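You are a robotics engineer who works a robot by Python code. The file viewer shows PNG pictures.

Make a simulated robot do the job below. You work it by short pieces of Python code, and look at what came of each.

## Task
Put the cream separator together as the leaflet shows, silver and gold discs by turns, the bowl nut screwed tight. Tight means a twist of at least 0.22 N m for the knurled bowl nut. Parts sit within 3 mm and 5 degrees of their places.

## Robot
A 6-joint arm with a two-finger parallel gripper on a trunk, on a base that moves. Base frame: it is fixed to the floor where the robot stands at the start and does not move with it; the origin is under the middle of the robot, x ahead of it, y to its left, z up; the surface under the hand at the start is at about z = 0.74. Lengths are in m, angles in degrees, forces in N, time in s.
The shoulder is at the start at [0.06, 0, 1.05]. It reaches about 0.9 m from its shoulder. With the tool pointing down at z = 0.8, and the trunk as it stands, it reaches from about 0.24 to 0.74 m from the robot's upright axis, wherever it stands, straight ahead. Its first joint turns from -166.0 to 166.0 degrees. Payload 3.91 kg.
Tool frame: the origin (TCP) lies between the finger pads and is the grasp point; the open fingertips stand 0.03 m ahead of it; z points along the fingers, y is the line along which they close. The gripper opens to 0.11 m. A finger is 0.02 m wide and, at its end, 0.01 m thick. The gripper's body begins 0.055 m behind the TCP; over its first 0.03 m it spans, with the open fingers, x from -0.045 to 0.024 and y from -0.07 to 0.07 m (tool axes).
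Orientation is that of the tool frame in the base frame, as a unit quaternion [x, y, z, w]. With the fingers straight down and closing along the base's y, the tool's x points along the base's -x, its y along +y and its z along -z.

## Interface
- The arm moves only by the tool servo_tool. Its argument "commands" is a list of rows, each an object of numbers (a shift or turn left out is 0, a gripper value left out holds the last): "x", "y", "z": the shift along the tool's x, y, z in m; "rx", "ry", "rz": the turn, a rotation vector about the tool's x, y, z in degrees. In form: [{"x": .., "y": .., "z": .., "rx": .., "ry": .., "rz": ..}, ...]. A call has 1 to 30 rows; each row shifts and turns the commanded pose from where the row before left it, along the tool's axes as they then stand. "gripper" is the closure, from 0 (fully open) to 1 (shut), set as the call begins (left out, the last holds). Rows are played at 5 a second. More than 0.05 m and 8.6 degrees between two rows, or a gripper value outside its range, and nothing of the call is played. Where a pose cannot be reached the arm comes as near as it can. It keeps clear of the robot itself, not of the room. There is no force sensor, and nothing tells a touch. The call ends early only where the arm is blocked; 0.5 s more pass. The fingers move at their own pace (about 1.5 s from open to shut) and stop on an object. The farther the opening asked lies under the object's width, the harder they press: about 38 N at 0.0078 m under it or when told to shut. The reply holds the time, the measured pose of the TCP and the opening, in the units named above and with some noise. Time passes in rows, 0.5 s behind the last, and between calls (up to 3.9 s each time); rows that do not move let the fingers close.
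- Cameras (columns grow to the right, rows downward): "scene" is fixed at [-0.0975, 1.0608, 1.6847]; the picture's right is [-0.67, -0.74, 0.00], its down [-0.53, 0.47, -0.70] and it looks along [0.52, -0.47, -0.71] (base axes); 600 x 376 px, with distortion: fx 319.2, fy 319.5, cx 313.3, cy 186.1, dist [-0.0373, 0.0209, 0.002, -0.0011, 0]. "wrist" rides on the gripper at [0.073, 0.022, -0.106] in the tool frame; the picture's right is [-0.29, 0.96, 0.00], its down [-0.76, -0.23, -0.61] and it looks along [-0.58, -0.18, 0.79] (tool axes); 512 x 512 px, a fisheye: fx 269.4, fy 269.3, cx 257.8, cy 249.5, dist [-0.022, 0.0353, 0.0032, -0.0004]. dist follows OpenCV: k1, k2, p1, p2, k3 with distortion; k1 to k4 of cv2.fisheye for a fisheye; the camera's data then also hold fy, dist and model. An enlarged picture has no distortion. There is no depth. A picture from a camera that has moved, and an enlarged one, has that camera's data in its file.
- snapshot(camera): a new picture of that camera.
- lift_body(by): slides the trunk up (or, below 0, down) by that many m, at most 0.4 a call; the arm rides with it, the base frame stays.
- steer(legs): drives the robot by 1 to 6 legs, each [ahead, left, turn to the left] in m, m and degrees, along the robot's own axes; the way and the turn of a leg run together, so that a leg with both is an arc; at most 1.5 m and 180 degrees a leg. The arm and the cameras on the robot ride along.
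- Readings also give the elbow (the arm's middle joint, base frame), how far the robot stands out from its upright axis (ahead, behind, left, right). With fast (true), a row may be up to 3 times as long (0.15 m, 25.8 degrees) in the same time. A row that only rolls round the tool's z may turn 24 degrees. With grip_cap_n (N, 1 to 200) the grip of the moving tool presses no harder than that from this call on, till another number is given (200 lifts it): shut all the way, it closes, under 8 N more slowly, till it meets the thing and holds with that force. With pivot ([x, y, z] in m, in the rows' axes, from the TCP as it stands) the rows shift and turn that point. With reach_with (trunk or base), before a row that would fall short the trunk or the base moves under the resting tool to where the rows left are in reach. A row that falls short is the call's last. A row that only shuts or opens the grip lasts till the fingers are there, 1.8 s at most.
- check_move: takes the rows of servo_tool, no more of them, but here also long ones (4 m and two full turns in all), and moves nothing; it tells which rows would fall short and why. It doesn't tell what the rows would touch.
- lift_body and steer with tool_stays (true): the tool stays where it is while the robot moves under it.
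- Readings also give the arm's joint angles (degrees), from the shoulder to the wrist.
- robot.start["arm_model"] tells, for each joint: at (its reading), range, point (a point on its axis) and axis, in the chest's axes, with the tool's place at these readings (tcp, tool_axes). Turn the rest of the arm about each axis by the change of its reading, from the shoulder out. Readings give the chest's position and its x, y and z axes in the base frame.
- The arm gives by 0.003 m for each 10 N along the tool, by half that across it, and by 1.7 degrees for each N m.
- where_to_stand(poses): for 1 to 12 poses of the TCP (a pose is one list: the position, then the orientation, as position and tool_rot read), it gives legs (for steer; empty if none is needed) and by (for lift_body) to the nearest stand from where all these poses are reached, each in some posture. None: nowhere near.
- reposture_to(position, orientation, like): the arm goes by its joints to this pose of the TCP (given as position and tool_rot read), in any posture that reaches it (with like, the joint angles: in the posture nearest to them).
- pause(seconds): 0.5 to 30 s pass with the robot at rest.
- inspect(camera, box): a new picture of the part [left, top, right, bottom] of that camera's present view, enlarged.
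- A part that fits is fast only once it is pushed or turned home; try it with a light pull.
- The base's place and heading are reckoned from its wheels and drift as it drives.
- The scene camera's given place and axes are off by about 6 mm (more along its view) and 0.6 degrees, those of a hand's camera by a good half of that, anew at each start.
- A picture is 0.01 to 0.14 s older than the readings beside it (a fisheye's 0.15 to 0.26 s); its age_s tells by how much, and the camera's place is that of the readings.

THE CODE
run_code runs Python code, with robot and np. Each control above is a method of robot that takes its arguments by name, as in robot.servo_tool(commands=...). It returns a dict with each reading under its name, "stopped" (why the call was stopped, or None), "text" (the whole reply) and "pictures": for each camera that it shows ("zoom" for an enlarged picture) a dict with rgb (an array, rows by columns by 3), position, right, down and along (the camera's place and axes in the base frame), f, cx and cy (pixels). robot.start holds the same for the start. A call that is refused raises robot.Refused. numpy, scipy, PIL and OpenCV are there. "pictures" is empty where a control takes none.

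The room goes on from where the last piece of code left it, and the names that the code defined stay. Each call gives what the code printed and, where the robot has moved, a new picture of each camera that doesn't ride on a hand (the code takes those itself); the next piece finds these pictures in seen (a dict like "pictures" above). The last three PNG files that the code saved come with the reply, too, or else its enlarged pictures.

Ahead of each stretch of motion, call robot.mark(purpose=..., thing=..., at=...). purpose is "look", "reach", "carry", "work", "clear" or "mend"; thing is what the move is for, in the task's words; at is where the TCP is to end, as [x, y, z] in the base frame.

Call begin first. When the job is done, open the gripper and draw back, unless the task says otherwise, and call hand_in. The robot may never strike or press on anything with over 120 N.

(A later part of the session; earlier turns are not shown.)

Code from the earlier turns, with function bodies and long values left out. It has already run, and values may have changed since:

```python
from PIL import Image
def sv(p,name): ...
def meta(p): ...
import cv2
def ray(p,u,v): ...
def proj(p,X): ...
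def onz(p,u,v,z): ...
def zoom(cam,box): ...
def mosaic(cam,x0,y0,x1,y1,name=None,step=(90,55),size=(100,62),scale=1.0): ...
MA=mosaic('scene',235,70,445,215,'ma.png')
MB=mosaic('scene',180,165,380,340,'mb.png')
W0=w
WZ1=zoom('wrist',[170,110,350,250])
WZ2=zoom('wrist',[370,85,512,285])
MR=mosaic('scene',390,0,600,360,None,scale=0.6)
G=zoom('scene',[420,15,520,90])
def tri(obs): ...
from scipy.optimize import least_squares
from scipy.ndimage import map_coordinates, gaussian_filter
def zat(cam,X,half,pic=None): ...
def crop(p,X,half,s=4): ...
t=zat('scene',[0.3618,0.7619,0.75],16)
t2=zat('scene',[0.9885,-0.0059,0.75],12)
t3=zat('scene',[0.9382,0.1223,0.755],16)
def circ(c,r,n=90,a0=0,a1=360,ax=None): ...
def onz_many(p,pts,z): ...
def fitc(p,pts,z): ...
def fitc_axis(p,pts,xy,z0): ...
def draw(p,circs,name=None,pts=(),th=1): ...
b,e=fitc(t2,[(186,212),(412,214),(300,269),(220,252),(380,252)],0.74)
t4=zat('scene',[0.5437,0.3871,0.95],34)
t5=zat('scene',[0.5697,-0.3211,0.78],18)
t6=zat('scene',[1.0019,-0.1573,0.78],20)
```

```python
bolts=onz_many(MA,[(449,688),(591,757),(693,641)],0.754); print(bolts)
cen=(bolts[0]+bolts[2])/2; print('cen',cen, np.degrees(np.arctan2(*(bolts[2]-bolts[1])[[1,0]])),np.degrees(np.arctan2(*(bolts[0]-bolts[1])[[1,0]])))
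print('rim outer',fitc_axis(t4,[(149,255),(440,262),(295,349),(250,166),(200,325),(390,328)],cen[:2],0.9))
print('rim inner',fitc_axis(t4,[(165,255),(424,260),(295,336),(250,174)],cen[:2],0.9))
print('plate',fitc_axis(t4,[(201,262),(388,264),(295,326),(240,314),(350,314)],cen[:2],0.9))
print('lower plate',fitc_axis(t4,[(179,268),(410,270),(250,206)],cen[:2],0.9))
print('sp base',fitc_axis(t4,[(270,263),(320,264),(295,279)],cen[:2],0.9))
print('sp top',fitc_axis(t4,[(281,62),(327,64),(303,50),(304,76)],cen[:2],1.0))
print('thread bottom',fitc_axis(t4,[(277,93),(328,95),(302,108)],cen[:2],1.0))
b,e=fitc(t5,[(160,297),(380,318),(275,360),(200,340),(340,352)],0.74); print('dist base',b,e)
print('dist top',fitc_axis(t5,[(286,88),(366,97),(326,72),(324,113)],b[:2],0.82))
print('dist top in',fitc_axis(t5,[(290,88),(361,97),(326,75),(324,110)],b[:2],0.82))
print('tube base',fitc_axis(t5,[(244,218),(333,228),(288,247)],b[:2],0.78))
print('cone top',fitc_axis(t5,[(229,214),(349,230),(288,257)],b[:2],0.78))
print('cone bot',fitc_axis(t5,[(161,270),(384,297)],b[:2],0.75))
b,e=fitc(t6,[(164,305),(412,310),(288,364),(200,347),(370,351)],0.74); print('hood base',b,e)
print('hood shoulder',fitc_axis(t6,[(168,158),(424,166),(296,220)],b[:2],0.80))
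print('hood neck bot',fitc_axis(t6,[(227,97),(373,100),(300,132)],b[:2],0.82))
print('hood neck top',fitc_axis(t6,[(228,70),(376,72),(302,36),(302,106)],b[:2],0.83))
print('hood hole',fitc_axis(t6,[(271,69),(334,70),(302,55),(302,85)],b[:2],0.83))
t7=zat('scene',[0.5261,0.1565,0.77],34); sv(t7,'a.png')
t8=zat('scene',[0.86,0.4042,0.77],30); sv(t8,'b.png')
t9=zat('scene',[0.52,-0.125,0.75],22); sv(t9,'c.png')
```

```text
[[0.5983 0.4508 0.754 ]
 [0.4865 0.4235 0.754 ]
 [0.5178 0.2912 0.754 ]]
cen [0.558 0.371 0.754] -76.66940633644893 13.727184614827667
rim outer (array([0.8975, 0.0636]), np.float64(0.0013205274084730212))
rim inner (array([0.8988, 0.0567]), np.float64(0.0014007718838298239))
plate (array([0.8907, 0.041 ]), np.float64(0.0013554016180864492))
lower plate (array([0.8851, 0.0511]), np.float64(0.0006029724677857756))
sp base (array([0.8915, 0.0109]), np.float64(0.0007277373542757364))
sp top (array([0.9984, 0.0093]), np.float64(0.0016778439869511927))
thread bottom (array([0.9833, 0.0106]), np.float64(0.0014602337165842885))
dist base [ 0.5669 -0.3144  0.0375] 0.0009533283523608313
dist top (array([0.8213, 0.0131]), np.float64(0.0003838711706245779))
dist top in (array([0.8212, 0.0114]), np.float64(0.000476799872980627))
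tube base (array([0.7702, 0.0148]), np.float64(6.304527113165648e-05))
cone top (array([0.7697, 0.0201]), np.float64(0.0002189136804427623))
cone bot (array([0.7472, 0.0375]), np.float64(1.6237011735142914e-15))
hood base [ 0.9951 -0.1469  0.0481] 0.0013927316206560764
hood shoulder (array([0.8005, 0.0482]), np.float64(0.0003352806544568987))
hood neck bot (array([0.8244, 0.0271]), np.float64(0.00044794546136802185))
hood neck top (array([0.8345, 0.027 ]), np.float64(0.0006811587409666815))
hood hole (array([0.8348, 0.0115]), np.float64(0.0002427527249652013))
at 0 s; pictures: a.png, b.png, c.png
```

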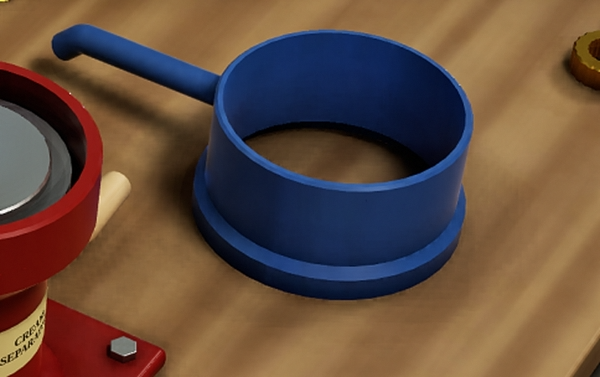

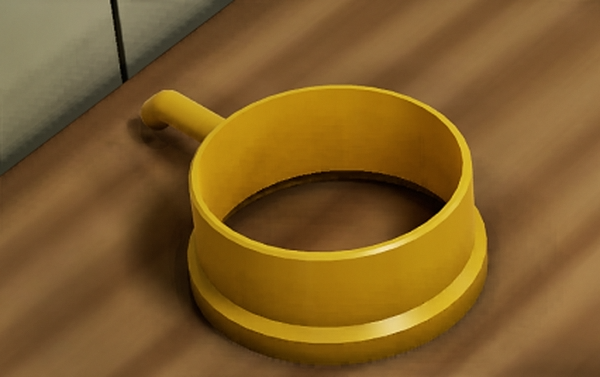

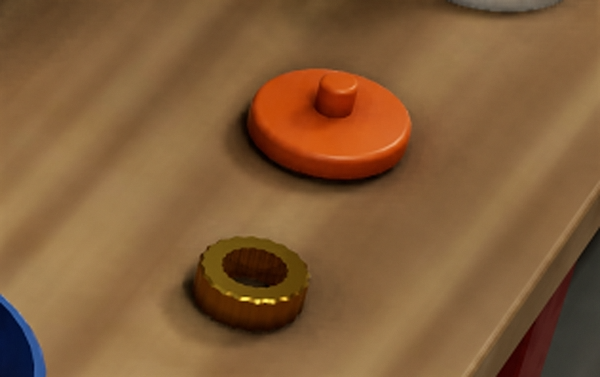

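```python
b,e=fitc(t7,[(193,212),(464,225),(330,300),(230,270),(420,278),(280,294)],0.74); print('blue base',b,e)
print('blue top',fitc_axis(t7,[(215,103),(474,118),(335,30),(345,192),(270,168),(420,178)],b[:2],0.8))
print('blue top in',fitc_axis(t7,[(222,103),(466,118),(335,36),(345,184)],b[:2],0.8))
print('blue flange top',fitc_axis(t7,[(193,195),(466,208),(335,280)],b[:2],0.75))
b,e=fitc(t8,[(188,270),(488,252),(345,366),(230,340),(450,330)],0.74); print('yel base',b,e)
print('yel top',fitc_axis(t8,[(188,180),(473,165),(340,85),(335,260),(240,240),(430,230)],b[:2],0.8))
print('yel top in',fitc_axis(t8,[(196,180),(464,165),(340,90),(335,251)],b[:2],0.8))
print('yel flange top',fitc_axis(t8,[(187,252),(488,235),(340,343)],b[:2],0.75))
b,e=fitc(t9,[(247,128),(410,142),(330,180),(275,163),(380,172)],0.742); print('float base',b,e)
print('float top',fitc_axis(t9,[(249,108),(411,122),(330,68),(330,162)],b[:2],0.75))
print('float knob top',fitc_axis(t9,[(319,81),(358,84),(339,71),(338,93)],b[:2],0.77))
print('float knob bot',fitc_axis(t9,[(315,105),(354,108),(334,118)],b[:2],0.76))
b,e=fitc(t9,[(195,292),(305,302),(250,331),(215,320),(285,324)],0.74); print('nut base',b,e)
print('nut top',fitc_axis(t9,[(198,265),(311,273),(255,236),(254,304)],b[:2],0.75))
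print('nut hole',fitc_axis(t9,[(222,266),(288,270),(255,248),(254,288)],b[:2],0.75))
t10=zat('scene',[0.385,0.93,0.77],48); sv(t10,'a.png')
t11=zat('scene',[0.7631,-0.1424,0.81],36); sv(t11,'b.png')
t12=zoom('wrist',[470,190,512,260]); sv(t12,'c.png')
```

```text
blue base [0.5274 0.1297 0.0691] 0.0027495546374830815
blue top (array([0.8071, 0.0632]), np.float64(0.0016168672183562716))
blue top in (array([0.8067, 0.0592]), np.float64(0.001489546155397009))
blue flange top (array([0.7544, 0.0695]), np.float64(9.092211151147389e-05))
yel base [0.8339 0.4046 0.0693] 0.00036626618551910406
yel top (array([0.7965, 0.0632]), np.float64(0.0014611111942732027))
yel top in (array([0.797 , 0.0591]), np.float64(0.0011644518826122302))
yel flange top (array([0.7532, 0.0689]), np.float64(0.0003764595522659092))
float base [ 0.5391 -0.1716  0.0295] 0.0010690277394973038
float top (array([0.7497, 0.0295]), np.float64(0.0008478039546643834))
float knob top (array([0.7641, 0.007 ]), np.float64(0.0005534605642849005))
float knob bot (array([0.7534, 0.0071]), np.float64(0.00047959384607470547))
nut base [ 0.5002 -0.072   0.019 ] 0.0009909281330695886
nut top (array([0.752 , 0.0197]), np.float64(0.0004992598873463094))
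nut hole (array([0.7528, 0.0116]), np.float64(0.0005029824760591928))
at 0 s; pictures: a.png, b.png, c.png
```

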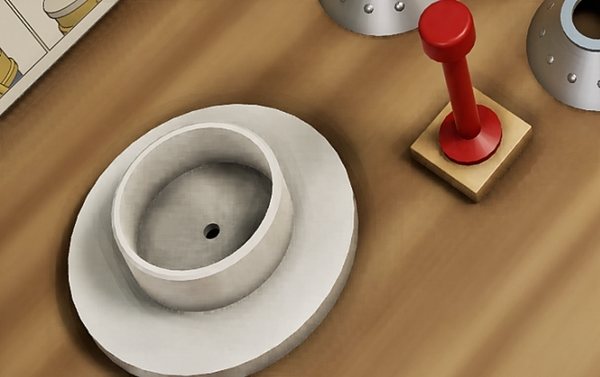

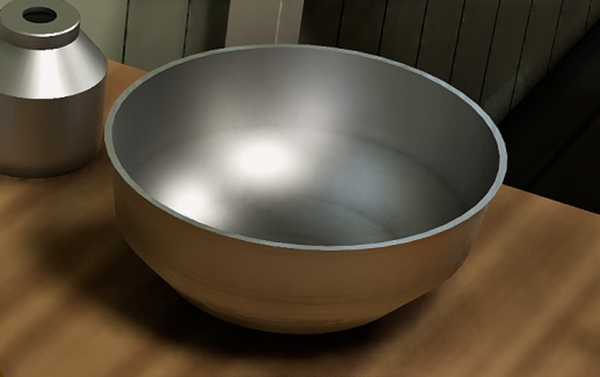

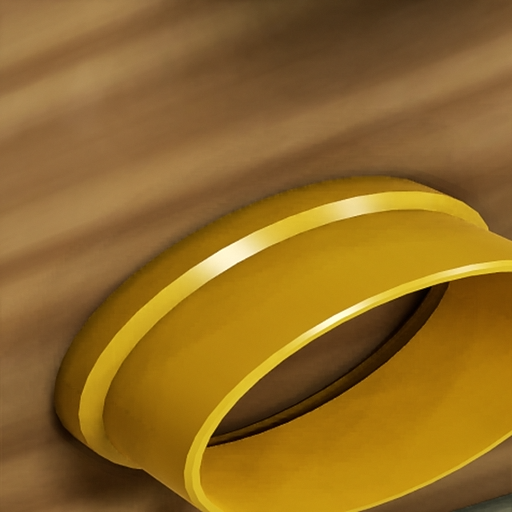

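```python
FL0=zoom('wrist',[120,205,210,295]); sv(FL0,'a.png'); print(meta(FL0))
FR0=zoom('wrist',[330,160,420,250]); sv(FR0,'b.png'); print(meta(FR0))
tg=zat('scene',[0.4281,-0.1745,1.14],36); sv(tg,'c.png')
from scipy.spatial.transform import Rotation as Rot, Slerp
P0=np.array([0.4281,-0.1745,1.1158]); R0=Rot.from_quat([0,1,0.001,0]).as_matrix()
for sy,p in ((-1,FL0),(1,FR0)):
    print(proj(p,[P0+R0@np.array([sx*0.01,sy*0.055,0.03]) for sx in(-1,1)]+[P0+R0@np.array([sx*0.01,sy*0.065,0.03]) for sx in(-1,1)]))
ps=[robot.snapshot(camera='wrist') for i in range(6)]
print(ps[0].keys())
for r in ps: print(r['pictures']['wrist']['position'],r['pictures']['wrist']['along'],r.get('position'),r.get('tool_rot'))
print(ps[0]['text'])
```

```text
{'position': array([ 0.3565, -0.1524,  1.2219]), 'right': array([ 0.2896,  0.9572, -0.0016]), 'down': array([ 0.7602, -0.229 ,  0.608 ]), 'along': array([ 0.5816, -0.1772, -0.7939]), 'f': 1312.4, 'cx': 747.4, 'cy': 253.0, 'age_s': 0.252}
{'position': array([ 0.3565, -0.1524,  1.2219]), 'right': array([ 0.2896,  0.9572, -0.0016]), 'down': array([ 0.7602, -0.229 ,  0.608 ]), 'along': array([ 0.5816, -0.1772, -0.7939]), 'f': 1147.7, 'cx': -316.1, 'cy': 483.2, 'age_s': 0.252}
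[[360.5104 228.6421]
 [283.7301 100.2467]
 [291.1063 246.3752]
 [210.1227 120.7139]]
[[108.9585 266.8474]
 [ 96.6119 122.1104]
 [188.4326 246.5413]
 [182.7132  98.1692]]
dict_keys(['stopped', 'text', 'taken', 'pictures'])
[ 0.3565 -0.1524  1.2219] [ 0.5816 -0.1772 -0.7939] None None
[ 0.3565 -0.1524  1.2219] [ 0.5816 -0.1772 -0.7939] None None
[ 0.3565 -0.1524  1.2219] [ 0.5816 -0.1772 -0.7939] None None
[ 0.3565 -0.1524  1.2219] [ 0.5816 -0.1772 -0.7939] None None
[ 0.3565 -0.1524  1.2219] [ 0.5816 -0.1772 -0.7939] None None
[ 0.3565 -0.1524  1.2219] [ 0.5816 -0.1772 -0.7939] None None
taken
at 0 s; pictures: a.png, b.png, c.png
```

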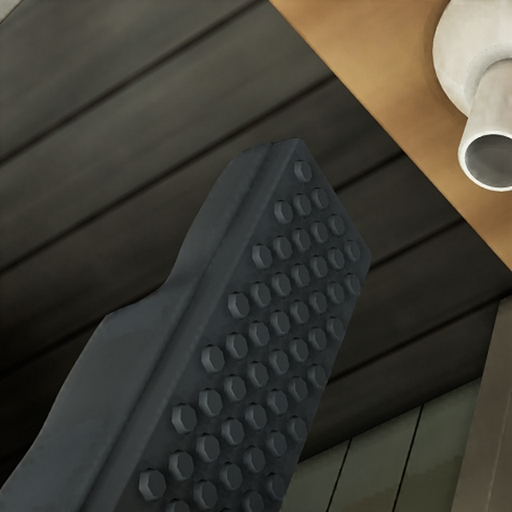

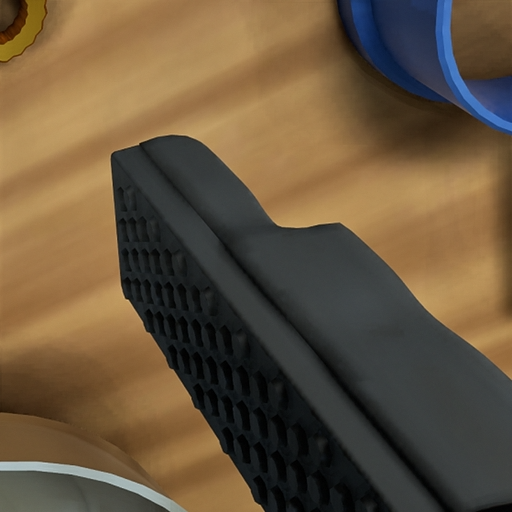

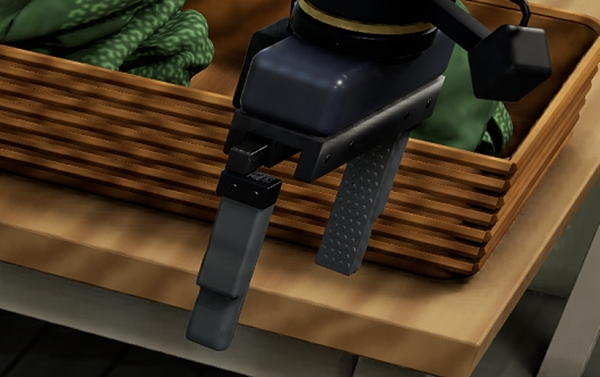

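```python
def camR(p): return np.stack([p['right'],p['down'],p['along']],1)
Rtc=R0.T@camR(W0); ptc=R0.T@(W0['position']-P0); print(Rtc,ptc)
U,_,Vt=np.linalg.svd(Rtc); Rtc=U@Vt
FLa=zoom('wrist',[160,220,196,262]); FRa=zoom('wrist',[340,168,380,210])
def enh(p,g=2.5): return np.clip(255*(p['rgb']/255.)**(1/1.6)*1.5,0,255).astype(np.uint8)
Image.fromarray(np.hstack([enh(FLa),enh(FRa)])).save('a.png'); print(meta(FLa),meta(FRa))
fobs=[(FL0,371,267,-1,-1),(FL0,300,138,1,-1),(FR0,124,294,-1,1),(FR0,112,152,1,1)]
def res(x):
    o=[]
    for p,u,v,sx,sy in fobs:
        X=P0+R0@(np.array([sx*x[3],sy*0.055,0.03])-x[:3]); o+=list(proj(p,X)[0]-[u,v])
    return o
f=least_squares(res,[0,0,0,0.01]); print(f.x,f.fun)
TA=np.radians(13.8); eu=np.array([np.cos(TA),np.sin(TA),0]); ev=np.array([-np.sin(TA),np.cos(TA),0]); ez=np.array([0,0,1.])
def uv(X): return np.array([X[:2]@eu[:2],X[:2]@ev[:2]])
for q in [(37,764),(57,772)]: print('leg',uv(onz(MR,*q,0)))
print('leg2',uv(onz(MR,170,630,0)))
print('corner',uv(onz(MA,1250,295,.74)),uv(onz(MA,584,86,.74)),uv(onz(MB,683,1040,.74)))
def Rtool(psi,tilt=0):
    return Rot.from_euler('z',psi,degrees=True).as_matrix()@Rot.from_euler('y',tilt,degrees=True).as_matrix()@np.diag([-1.,1,-1])
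def pose7(p,R): return [float(a) for a in list(p)+list(Rot.from_matrix(R).as_quat())]
print(Rtool(0,35))
print(robot.where_to_stand(poses=[pose7([0.991,-0.008,0.794],Rtool(0)),pose7([0.995,-0.147,0.85],Rtool(0)),pose7([0.558,0.371,1.06],Rtool(0))])['text'])
```

```text
[[-0.2896 -0.7602 -0.5816]
 [ 0.9572 -0.2278 -0.1788]
 [ 0.0035 -0.6085  0.7935]] [ 0.0716  0.0223 -0.1061]
{'position': array([ 0.3565, -0.1524,  1.2219]), 'right': array([ 0.2896,  0.9572, -0.0016]), 'down': array([ 0.7602, -0.229 ,  0.608 ]), 'along': array([ 0.5816, -0.1772, -0.7939]), 'f': 1910.0, 'cx': 844.6, 'cy': 319.3, 'age_s': 0.252} {'position': array([ 0.3565, -0.1524,  1.2219]), 'right': array([ 0.2896,  0.9572, -0.0016]), 'down': array([ 0.7602, -0.229 ,  0.608 ]), 'along': array([ 0.5816, -0.1772, -0.7939]), 'f': 1910.0, 'cx': -531.9, 'cy': 724.4, 'age_s': 0.252}
[ 0.0033 -0.0009  0.0031  0.01  ] [ 1.4645 -5.6718 -3.443  -2.6709  0.5812  4.2406  1.5436  4.0438]
leg [ 0.4543 -0.4403]
leg [ 0.4149 -0.4433]
leg2 [ 0.3688 -0.949 ]
corner [ 0.3898 -0.5163] [ 1.0753 -0.5087] [0.385  0.8133]
[[-0.8192  0.     -0.5736]
 [ 0.      1.      0.    ]
 [ 0.5736  0.     -0.8192]]
legs: [[0.3, -0.075, 0.0], [0.0, 0.0, 15.0]]
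by: 0.0
at 0 s; pictures: scene, a.png
```

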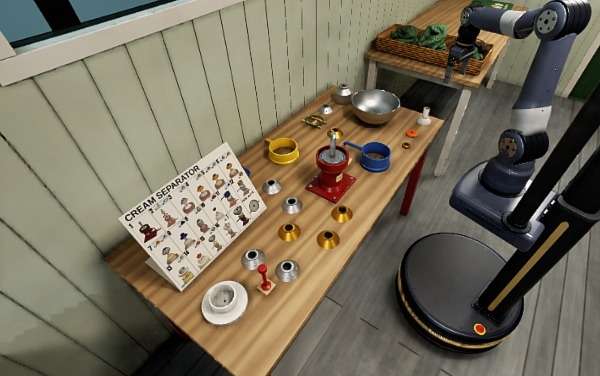

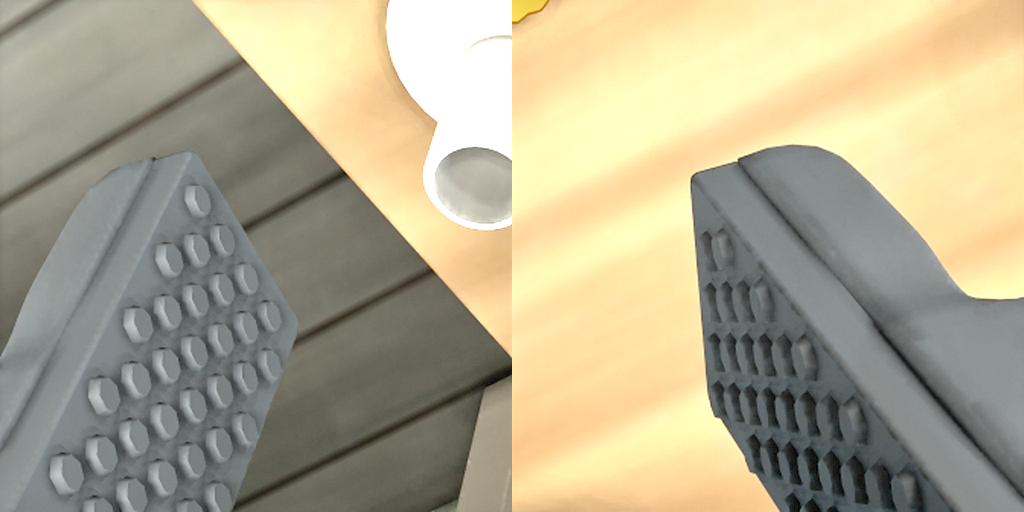

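```python
print(fitc_axis(MR,[(321,625),(497,668),(405,703),(350,675),(460,700)],[0.06,0],0.88))
ts=zoom('scene',[440,150,560,260]); 
im=draw(ts,[np.array([[x,y,z] for x in np.linspace(-0.14,0.16,16) for y in (0.13,0.15,0.17) for z in (0.80,)])],'a.png',th=2)
for z in (0.87,0.885):
    print(z,[onz(MR,*q,z)[:2] for q in [(232,675),(250,645),(280,612),(330,582),(520,640),(620,690)]])
```

```text
(array([0.8811, 0.0832]), np.float64(0.006353890930366049))
0.87 [array([0.1545, 0.1556]), array([0.1651, 0.1033]), array([0.1702, 0.0344]), array([ 0.1586, -0.0502]), array([-0.0167, -0.1098]), array([-0.112 , -0.1099])]
0.885 [array([0.1499, 0.1722]), array([0.1603, 0.1209]), array([0.1653, 0.0533]), array([ 0.1539, -0.0297]), array([-0.0182, -0.0883]), array([-0.1117, -0.0883])]
at 0 s; pictures: a.png
```

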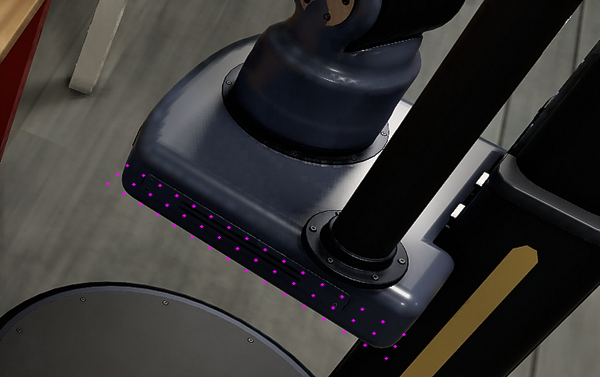

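```python
robot.mark(purpose='reach',thing='rubber ring',at=[0.9375,0.123,0.78])
r=robot.steer(legs=[[0.2734,-0.073,13.8]])
print(r['text'])
last=r
W1=robot.snapshot(camera='wrist')['pictures']['wrist']; sv(W1,'w.png'); print(meta(W1))
```

```text
t: 2.2
position: [0.7309, -0.1051, 1.1154]
tool_rot: [-0.122, 0.993, 0.0, 0.0]
gripper_width: 0.1099
joint angles: [25.4, 17.5, 0.0, 82.2, 0.0, 80.4, -25.4]
elbow: [0.411, -0.0411, 1.4052]
trunk travel left (down, up): [-0.49, 0.1]
robot x, y, heading: [0.2715, -0.0401, 14.1]
stands out: [0.479, 0.296, 0.296, 0.296]
chest position: [0.2752, -0.0395, 1.0496]
chest axes: [[0.9703, 0.242, -0.0005], [-0.242, 0.9703, -0.0001], [0.0005, 0.0002, 1.0]]
{'position': array([ 0.6559, -0.1018,  1.2216]), 'right': array([ 0.0491,  0.9987, -0.0003]), 'down': array([ 0.7945, -0.0388,  0.6061]), 'along': array([ 0.6053, -0.0301, -0.7954]), 'f': 269.4, 'cx': 257.8, 'cy': 249.5, 'fy': 269.3, 'dist': array([-0.022 ,  0.0353,  0.0032, -0.0004]), 'model': 'fisheye', 'age_s': 0.235}
at 2 s; pictures: scene, w.png
```

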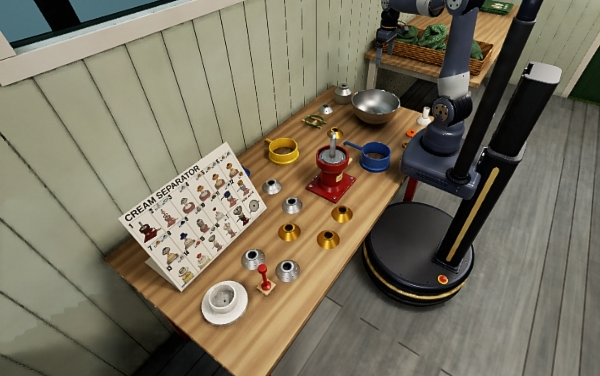

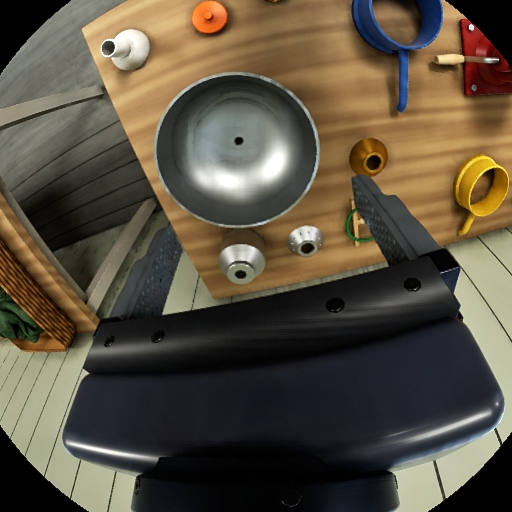

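```python
class St: pass
st=St(); st.p=np.array([0.7312,-0.1052,1.1156]); st.psi=14.0; st.tilt=0.0; st.log=[]; st.stand=1; st.w=0.1099; st.pose_id=1
def dense(pts,blend):
    pts=[np.array(p,float) for p in pts]; out=[pts[0]]
    for i in range(1,len(pts)-1):
        a,b,c=pts[i-1],pts[i],pts[i+1]; bl=blend[i-1] if hasattr(blend,'__len__') else blend
        la=np.linalg.norm(b-a); lc=np.linalg.norm(c-b)
        d1=min(bl,la*(0.999 if i==1 else 0.5)); d2=min(bl,lc*(0.999 if i==len(pts)-2 else 0.5))
        s=b+(a-b)/la*d1; e=b+(c-b)/lc*d2
        out+=list(np.linspace(out[-1],s,60)[1:])
        tt=np.linspace(0,1,60)[1:,None]; out+=list((1-tt)**2*s+2*tt*(1-tt)*b+tt**2*e)
    out+=list(np.linspace(out[-1],pts[-1],120)[1:])
    return np.array(out)
def plan(pts,psi=None,tilt=None,blend=0.05,v=0.042,v0=0.012,v1=0.008,turn=(0,1),w=8.0,acc=0.012,ref=None):
    """pts: way of the point ref (tool axes, default TCP); returns list of (p,psi,tilt)"""
    psi=st.psi if psi is None else psi; tilt=st.tilt if tilt is None else tilt
    ref=np.zeros(3) if ref is None else np.array(ref,float)
    P=dense([st.p+Rtool(st.psi,st.tilt)@ref]+list(pts),blend)
    s=np.r_[0,np.cumsum(np.linalg.norm(np.diff(P,axis=0),axis=1))]
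    L=s[-1]; N=600; ss=np.linspace(0,1,N)
    if L>1e-6: P=np.stack([np.interp(ss*L,s,P[:,k]) for k in range(3)],1)
    else: P=np.repeat(P[:1],N,0)
    a=np.clip((ss-turn[0])/(turn[1]-turn[0]),0,1); a=0.6*a+0.4*a*a*(3-2*a)
    ps=st.psi+(psi-st.psi)*a; ti=st.tilt+(tilt-st.tilt)*a
    T=np.array([P[i]-Rtool(ps[i],ti[i])@ref for i in range(N)])
    sm=(ss[1:]+ss[:-1])/2*L
    vl=np.minimum(v,np.minimum(np.sqrt(v0**2+2*acc*sm*0.6),np.sqrt(v1**2+2*acc*(L-sm)*0.5)))
    dt=np.maximum(np.maximum(np.linalg.norm(np.diff(P,axis=0),axis=1)/vl,np.linalg.norm(np.diff(T,axis=0),axis=1)/0.048),np.hypot(np.diff(ps),np.diff(ti))/w)
    t=np.r_[0,np.cumsum(dt)]; n=max(1,int(np.ceil(t[-1]-1e-6))); tt=np.linspace(0,t[-1],n+1)[1:]
    return [(np.array([np.interp(x,t,T[:,k]) for k in range(3)]),float(np.interp(x,t,ps)),float(np.interp(x,t,ti))) for x in tt]
def rows_of(way):
    p,R=st.p,Rtool(st.psi,st.tilt); rows=[]
    for q,ps,ti in way:
        Rn=Rtool(ps,ti); d=R.T@(q-p); rv=Rot.from_matrix(R.T@Rn).as_rotvec(degrees=True)
        rows.append({k:round(float(x),7) for k,x in zip(('x','y','z','rx','ry','rz'),[*d,*rv]) if abs(x)>1e-7} or {'x':0.0}); p,R=q,Rn
    return rows
def chk(way): 
    r=robot.check_move(commands=rows_of(way)[:30]); print(len(way),'rows;',r['text'])
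GREF=np.array([-0.01,0,0.03])
way=plan([[0.9375,0.123,0.83]],psi=-76.2,tilt=35,ref=GREF); chk(way)
import inspect as _i
try: print(_i.signature(robot.servo_tool), robot.servo_tool.__doc__)
except Exception as e: print(e)
V1={}
for n,X,h in [('hood',[0.995,-0.147,0.8],36),('sfar',[0.991,-0.008,0.755],30),('gfar',[0.798,0.109,0.755],32),('tank',[0.763,-0.142,0.82],100),('dist',[0.567,-0.314,0.78],42),('float',[0.539,-0.172,0.75],30),('yel',[0.85,0.404,0.77],50),('blue',[0.58,0.13,0.78],70),('base',[0.55,0.3,0.77],50)]:
    V1[n]=zat('wrist',X,h,W1)
Image.fromarray(np.vstack([np.hstack([V1[k]['rgb'] for k in ks]) for ks in (('hood','sfar','gfar'),('tank','dist','float'),('yel','blue','base'))])).save('a.png')
```

```text
16 rows; every row is in reach
(**given) None
at 2 s; pictures: scene, a.png
```

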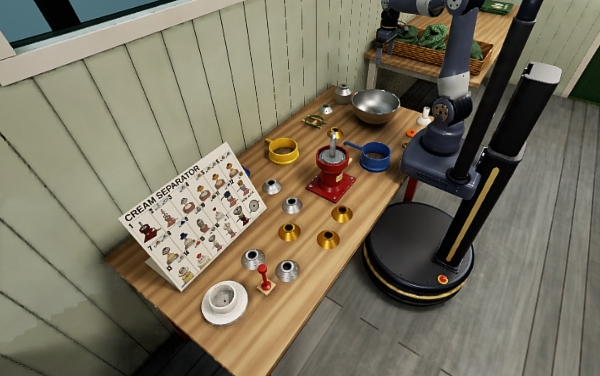

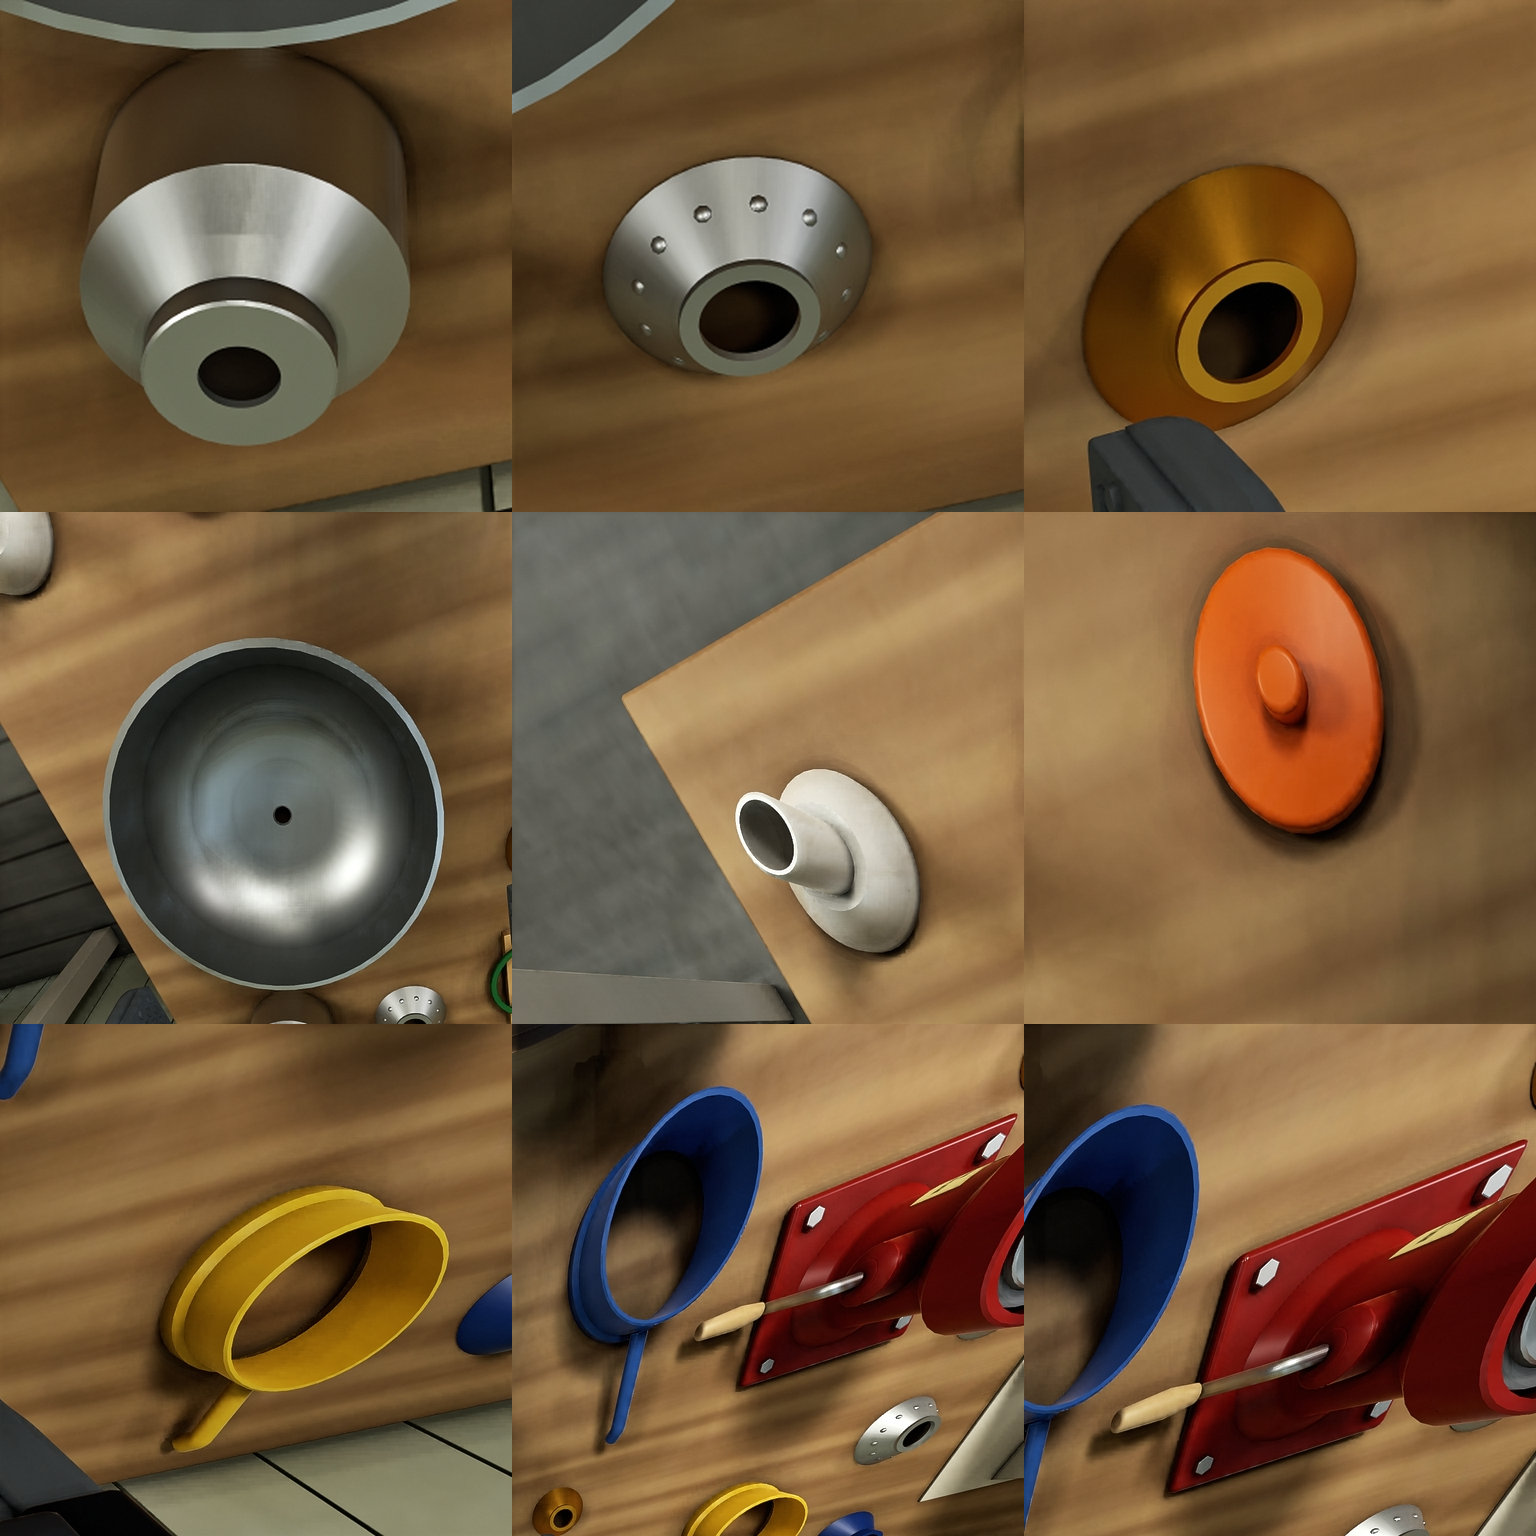

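```python
def logit(r,show=True):
    Rm=Rot.from_quat(r['tool_rot']).as_matrix(); Rc=Rtool(st.psi,st.tilt)
    dp=np.array(r['position'])-st.p; dr=Rot.from_matrix(Rm@Rc.T).as_rotvec(degrees=True)
    st.w=r['gripper_width']; st.pose_id+=1; st.r=r
    st.log.append(dict(id=st.pose_id,stand=st.stand,p=st.p.copy(),psi=st.psi,tilt=st.tilt,dp=dp,dr=dr,j=r['joint angles'],w=st.w,chest=r['chest position'],t=r['t']))
    if show: print('t',r['t'],'cmd',st.p,round(st.psi,1),round(st.tilt,1),'| dp mm',(dp*1000).round(1),'dr',dr.round(2),'w',st.w,'j',r['joint angles'],'chest z',r['chest position'][2],'STOP '+str(r['stopped']) if r['stopped'] else '')
def run(way,gripper=None,cap=None,show=True,pre=(),post=(),grip_at=None):
    rows=list(pre)+rows_of(way)+list(post)
    if gripper is not None: rows[0]=dict(rows[0],gripper=float(gripper))
    if grip_at:
        for i,g in grip_at.items(): rows[i]=dict(rows[i],gripper=float(g))
    assert len(rows)<=30,len(rows)
    kw={}
    if cap is not None: kw['grip_cap_n']=cap
    r=robot.servo_tool(commands=rows,**kw)
    if way: st.p,st.psi,st.tilt=way[-1][0].copy(),way[-1][1],way[-1][2]
    logit(r,show)
    if r['stopped']: print(r['text']); raise RuntimeError('stopped: '+str(r['stopped']))
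    return r
def gw(w): return float(np.clip(1-w/0.11,0,1))
HE=St(); HE.R=Rtc.copy(); HE.p=np.array([0.0725,0.0222,-0.1061])+np.array([0.003,-0.0009,0.002])
def tag(p):
    p['rep']=(p['position'].copy(),camR(p)); p['tp']=st.p.copy(); p['tR']=Rtool(st.psi,st.tilt); p['id']=st.pose_id; p['w']=st.w; p['stand']=st.stand
    return fix(p)
def fix(p):
    R=p['tR']@HE.R; p['position']=p['tp']+p['tR']@HE.p; p['right'],p['down'],p['along']=R[:,0],R[:,1],R[:,2]; return p
def wsnap(): return tag(robot.snapshot(camera='wrist')['pictures']['wrist'])
def wz(X,half,base=None): return tag(zat('wrist',X,half,base if base is not None else wsnap()))
for k in V1: tag(V1[k])
tag(W1)
robot.mark(purpose='reach',thing='rubber ring',at=[0.9375,0.123,0.78])
r=run(way); print(r['text']); print(r['pictures'].keys())
W2=wsnap(); sv(W2,'w.png')
V2={'ring':wz([0.9375,0.123,0.755],75,W2)}; sv(V2['ring'],'a.png')
```

```text
t 6.4 cmd [0.9397 0.1142 0.8603] -76.2 35.0 | dp mm [-0.5 -1.9  1.2] dr [-0.2   0.05  0.02] w 0.1099 j [11.9, 72.3, 0.0, 40.7, 34.9, 77.8, 67.2] chest z 1.0506 
t: 6.4
position: [0.9392, 0.1123, 0.8615]
tool_rot: [0.589, 0.751, 0.184, -0.236]
gripper_width: 0.1099
joint angles: [11.9, 72.3, 0.0, 40.7, 34.9, 77.8, 67.2]
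elbow: [0.6687, -0.0105, 1.1865]
joints allow a turn about the tool's z of: [100.0, -240.0]
trunk travel left (down, up): [-0.49, 0.1]
robot x, y, heading: [0.2715, -0.0401, 14.1]
stands out: [0.753, 0.296, 0.296, 0.296]
chest position: [0.2748, -0.0394, 1.0506]
chest axes: [[0.9703, 0.2419, -0.0013], [-0.2419, 0.9703, -0.0001], [0.0012, 0.0004, 1.0]]
dict_keys([])
at 6 s; pictures: scene, w.png, a.png
```

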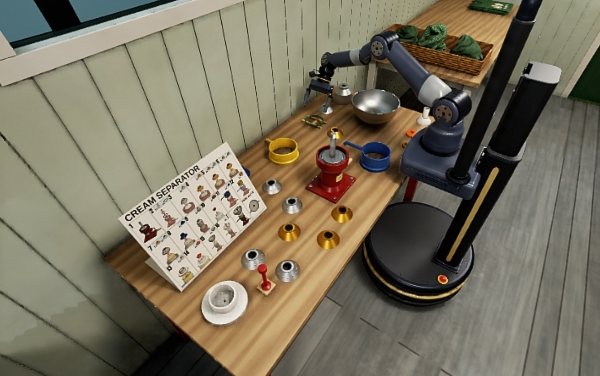

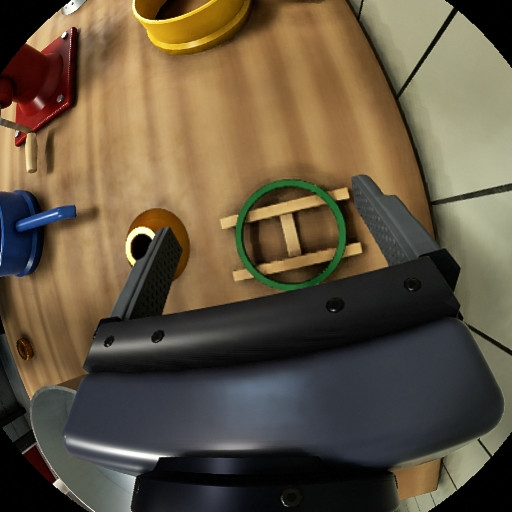

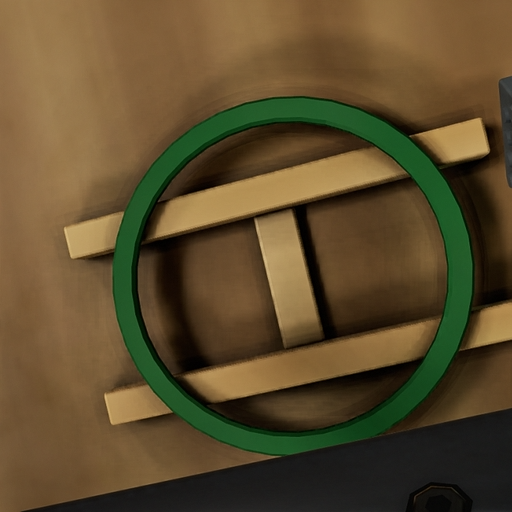

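```python
def rays(p,uvs):
    uvs=np.asarray(uvs,float)
    if 'dist' in p: return np.array([ray(p,u,v) for u,v in uvs])
    d=np.outer((uvs[:,0]-p['cx'])/p['f'],p['right'])+np.outer((uvs[:,1]-p['cy'])/p['f'],p['down'])+p['along']
    return d/np.linalg.norm(d,axis=1)[:,None]
def onzs(p,uvs,z):
    d=rays(p,uvs); return p['position']+d*((z-p['position'][2])/d[:,2])[:,None]
def edges(p,c,r,win=8,arcs=((0,360),),n=120,sign=0,chan=None,ming=3.0,ax=None,sig=1.0):
    """edge points near the projected circle; sign +1: brighter outside, -1: brighter inside"""
    im=p['rgb'].astype(np.float32)
    if chan is not None: im=(im@np.array(chan,np.float32))[...,None]
    elif sign: im=im.mean(2,keepdims=True)
    im=np.stack([gaussian_filter(im[...,k],sig) for k in range(im.shape[2])],-1)
    out=[]; H,W=im.shape[:2]
    for a0,a1 in arcs:
        m=max(3,int(n*(a1-a0)/360))
        q=proj(p,circ(c,r,m,a0,a1,ax)); q2=proj(p,circ(c,r,m,a0+0.1,a1+0.1,ax)); qo=proj(p,circ(c,r*1.01,m,a0,a1,ax))
        tg=q2-q; nr=np.stack([tg[:,1],-tg[:,0]],1); nr/=np.linalg.norm(nr,axis=1)[:,None]; nr*=np.sign(((qo-q)*nr).sum(1))[:,None]
        s=np.arange(-win-1,win+1.01,0.5)
        for qi,ni in zip(q,nr):
            xy=qi+s[:,None]*ni
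            if xy.min()<1 or xy[:,0].max()>W-2 or xy[:,1].max()>H-2: continue
            prof=np.stack([map_coordinates(im[...,k],[xy[:,1],xy[:,0]],order=1) for k in range(im.shape[2])],-1)
            g=(prof[2:]-prof[:-2]); g=g[:,0]*sign if sign else np.linalg.norm(g,axis=1)
            k=int(np.argmax(g))
            if k==0 or k==len(g)-1 or g[k]<ming: continue
            den=g[k-1]-2*g[k]+g[k+1]; o=0.5*(g[k-1]-g[k+1])/den if den<0 else 0
            out.append(qi+ni*(s[k+1]+0.5*o))
    return np.array(out)
def rfit(p,pts,z,r=None,x0=None,tol=None):
    P=onzs(p,pts,z)[:,:2]
    px=np.linalg.norm(p['position']-np.r_[P.mean(0),z])/p['f']; tol=tol or 1.2*px
    best=None; rng=np.random.default_rng(0)
    for _ in range(300):
        a,b,c=P[rng.choice(len(P),3,replace=False)]
        A=2*np.array([b-a,c-a])
        if abs(np.linalg.det(A))<1e-9: continue
        o=np.linalg.solve(A,[b@b-a@a,c@c-a@a]); rr=np.linalg.norm(a-o)
        if r is not None and abs(rr-r)>0.12*r: continue
        k=np.abs(np.linalg.norm(P-o,axis=1)-rr)<tol
        if best is None or k.sum()>best[0].sum(): best=(k,o,rr)
    k,o,rr=best
    for _ in range(2):
        f=least_squares(lambda x:np.linalg.norm(P[k]-x[:2],axis=1)-x[2],[*o,rr]); o,rr=f.x[:2],f.x[2]
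        k=np.abs(np.linalg.norm(P-o,axis=1)-rr)<tol*1.3
    return np.r_[o,z],rr,np.asarray(pts)[k]
def findc(p,c,r,wins=(14,4),**kw):
    c=np.array(c,float); r0=r
    for w_ in wins:
        e=edges(p,c,r,win=w_,**kw); c,r,k=rfit(p,e,c[2],r0)
    return c,r,k
def seed(p,u,v,z): return onz(p,u,v,z)
p=V2['ring']
GRN=[-1,1,0]
c,ro,ko=findc(p,seed(p,293,276,0.756),0.0485,chan=GRN,sign=-1); print('outer',c,ro,len(ko))
c2,ri,ki=findc(p,c,0.0415,chan=GRN,sign=1); print('inner',c2,ri,len(ki))
V2['gfar']=wz([0.798,0.109,0.755],45,W2); V2['base']=wz([0.59,0.33,0.76],60,W2); V2['yel']=wz([0.834,0.404,0.77],70,W2);V2['blue']=wz([0.62,0.14,0.78],50,W2)
Image.fromarray(np.vstack([np.hstack([draw(p,[],pts=np.vstack([ko,ki])),V2['gfar']['rgb']]),np.hstack([V2['base']['rgb'],V2['blue']['rgb']])])).save('a.png')
```

```text
outer [0.9483 0.1191 0.756 ] 0.04886646336717698 111
inner [0.9484 0.1191 0.756 ] 0.042123699626666435 114
at 6 s; pictures: a.png
```

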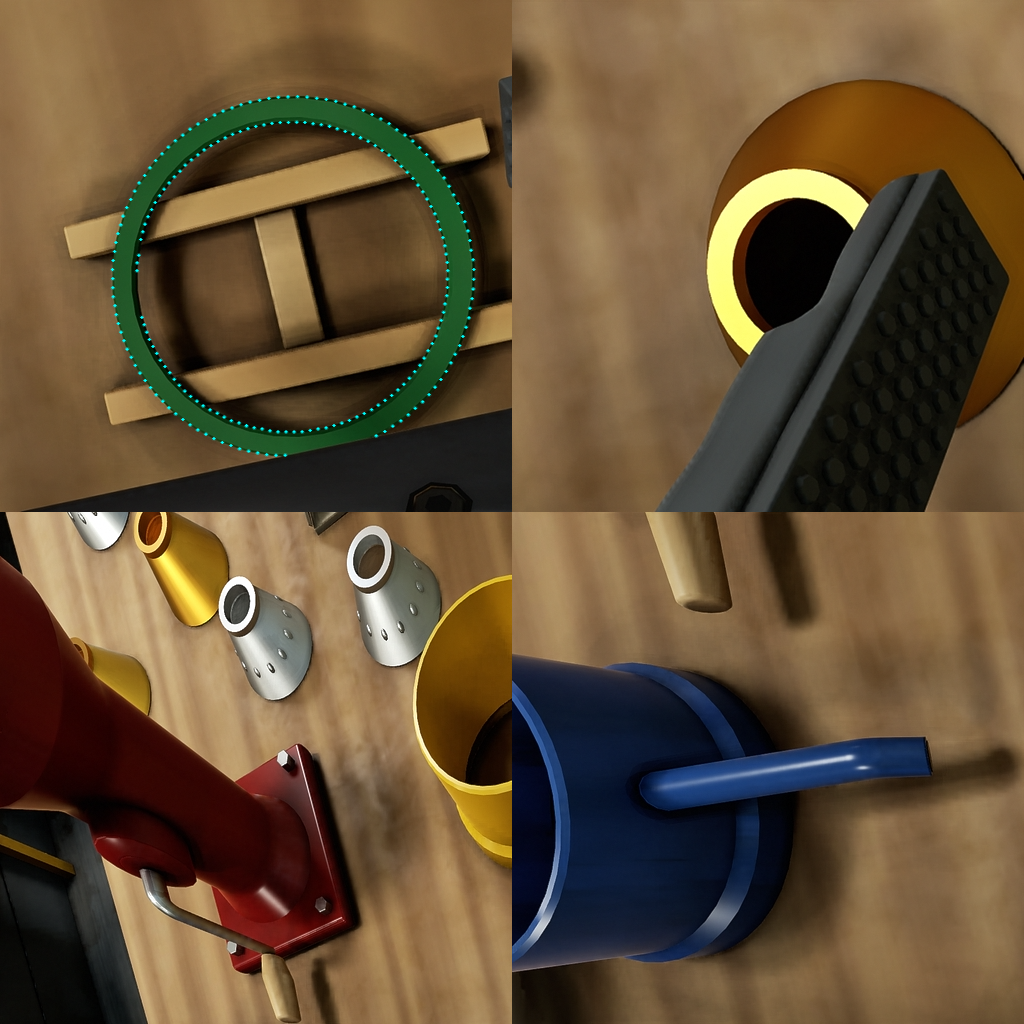

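```python
def multi(obs,x0):
    """obs: [(pic,pts)], fit one level circle"""
    def res(x):
        return np.concatenate([np.linalg.norm(onzs(p,k,x[2])[:,:2]-x[:2],axis=1)-x[3] for p,k in obs])
    f=least_squares(res,x0); return f.x,np.sqrt(np.mean(f.fun**2))
p1=V1['gfar']; p2=V2['gfar']
c1,r1,k1=findc(p1,seed(p1,226,331,0.7665),0.0207,wins=(6,3),sign=-1); print(c1,r1,len(k1))
c2,r2,k2=findc(p2,seed(p2,292,268,0.7665),0.0207,wins=(20,4),sign=-1,ming=15); print(c2,r2,len(k2))
print(multi([(p1,k1),(p2,k2)],[*c1,r1]))
c1b,r1b,k1b=findc(p1,np.r_[c1[:2],0.74],0.0412,wins=(10,3)); print(c1b,r1b,len(k1b))
c2b,r2b,k2b=findc(p2,np.r_[c2[:2],0.74],0.0412,wins=(14,3)); print(c2b,r2b,len(k2b))
print(multi([(p1,k1b),(p2,k2b)],[*c1b,r1b]))
print('bolt far right',tri([(V1['base'],1205-1024,1465-1024),(V2['base'],321,904-512)]))
print('bolt near right',tri([(V1['base'],1270-1024,1273-1024),(V2['base'],232,947-512)]))
V1['ring']=tag(zat('wrist',[0.9375,0.123,0.755],75,W2)) if False else None
Image.fromarray(np.hstack([draw(p1,[],pts=np.vstack([k1,k1b])),draw(p2,[],pts=np.vstack([k2,k2b]))])).save('a.png')
tq=zat('scene',[0.9375,0.123,0.79],30); sv(tq,'b.png')
# ring and rack heights in the scene view
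print([ (z,onz(t3,395,293,z)-onz(t3,395,320,0.74)) for z in (0.75,0.751,0.752)])
sv(crop(t3,[0.9,0.13,0.75],(110,70),4),'c.png')
```

```text
[0.8077 0.1028 0.7665] 0.02081501823577728 119
[0.8071 0.1067 0.7665] 0.02085481574101155 65
(array([0.8077, 0.1044, 0.7653, 0.0215]), np.float64(0.0011961888204446449))
[0.8079 0.1026 0.74  ] 0.04136923761059349 108
[0.8072 0.1067 0.74  ] 0.041556909704571994 67
(array([0.8075, 0.1045, 0.7389, 0.0419]), np.float64(0.0014469149632293618))
bolt far right (array([0.6343, 0.3182, 0.7556]), [0.0019, 0.0019])
bolt near right (array([0.5227, 0.2907, 0.7564]), [0.0012, 0.0012])
[(0.75, array([ 0.001 , -0.0007,  0.01  ])), (0.751, array([-0.    ,  0.0003,  0.011 ])), (0.752, array([-0.001 ,  0.0012,  0.012 ]))]
at 6 s; pictures: a.png, b.png, c.png
```

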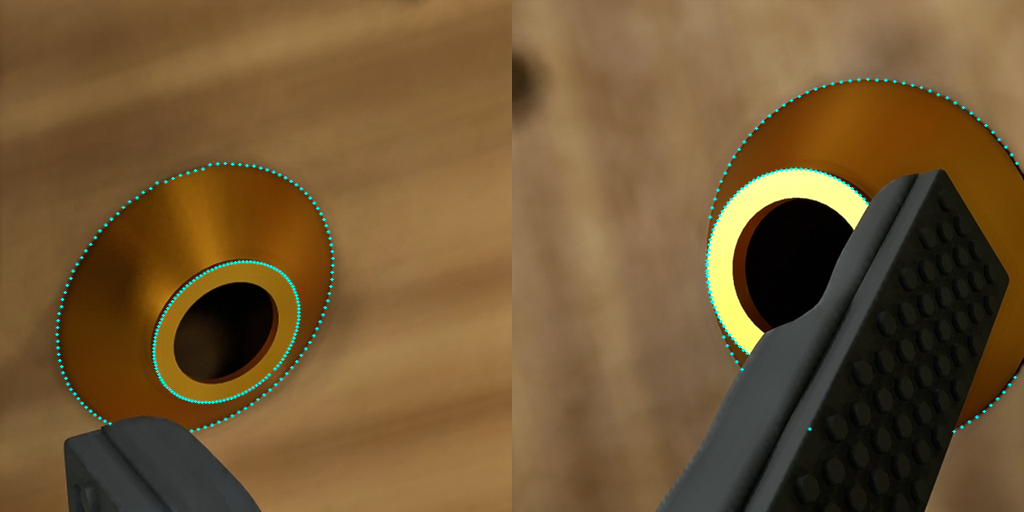

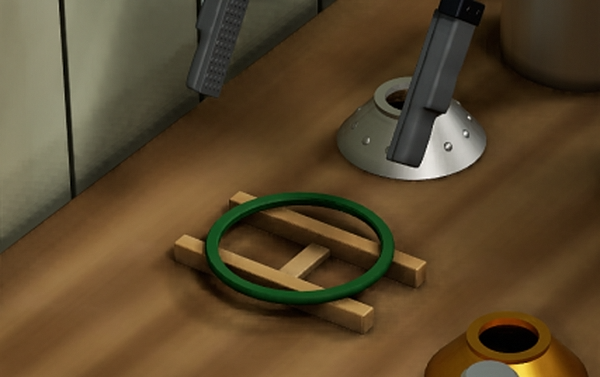

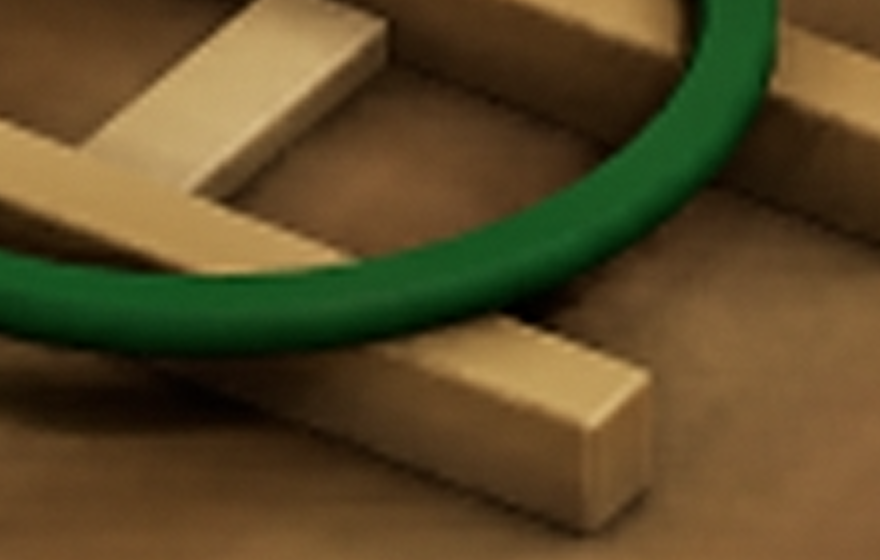

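```python
def dirv(a): a=np.radians(a); return np.array([np.cos(a),np.sin(a),0])
ringc=np.array([0.9483,0.1191,0.754])
tgt=ringc+0.0016*dirv(-76.2); tgt[2]=0.7497
way=plan([tgt+[0,0,0.035],tgt],ref=GREF,blend=0.03); chk(way)
r=run(way)
W3=wsnap(); V3={'ring':wz(ringc,115,W3)}
p=V3['ring']
c,ro,ko=findc(p,ringc,0.049,chan=GRN,sign=-1,wins=(20,4)); print('outer',c,ro,len(ko))
c2,ri,ki=findc(p,c,0.042,chan=GRN,sign=1); print('inner',c2,ri,len(ki))
draw(p,[],'a.png',pts=np.vstack([ko,ki]))
tq=zat('scene',[0.9375,0.123,0.765],20); sv(tq,'b.png')
```

```text
5 rows; every row is in reach
t 7.9 cmd [0.9508 0.1088 0.78  ] -76.2 35.0 | dp mm [-0.3  0.7 -0.6] dr [-0.17  0.03  0.1 ] w 0.1099 j [12.3, 83.1, 0.0, 33.1, 35.3, 75.4, 65.0] chest z 1.0506 
outer [0.9493 0.1185 0.754 ] 0.049061830797274886 95
inner [0.9499 0.1186 0.754 ] 0.04206174231511239 84
at 8 s; pictures: scene, a.png, b.png
```

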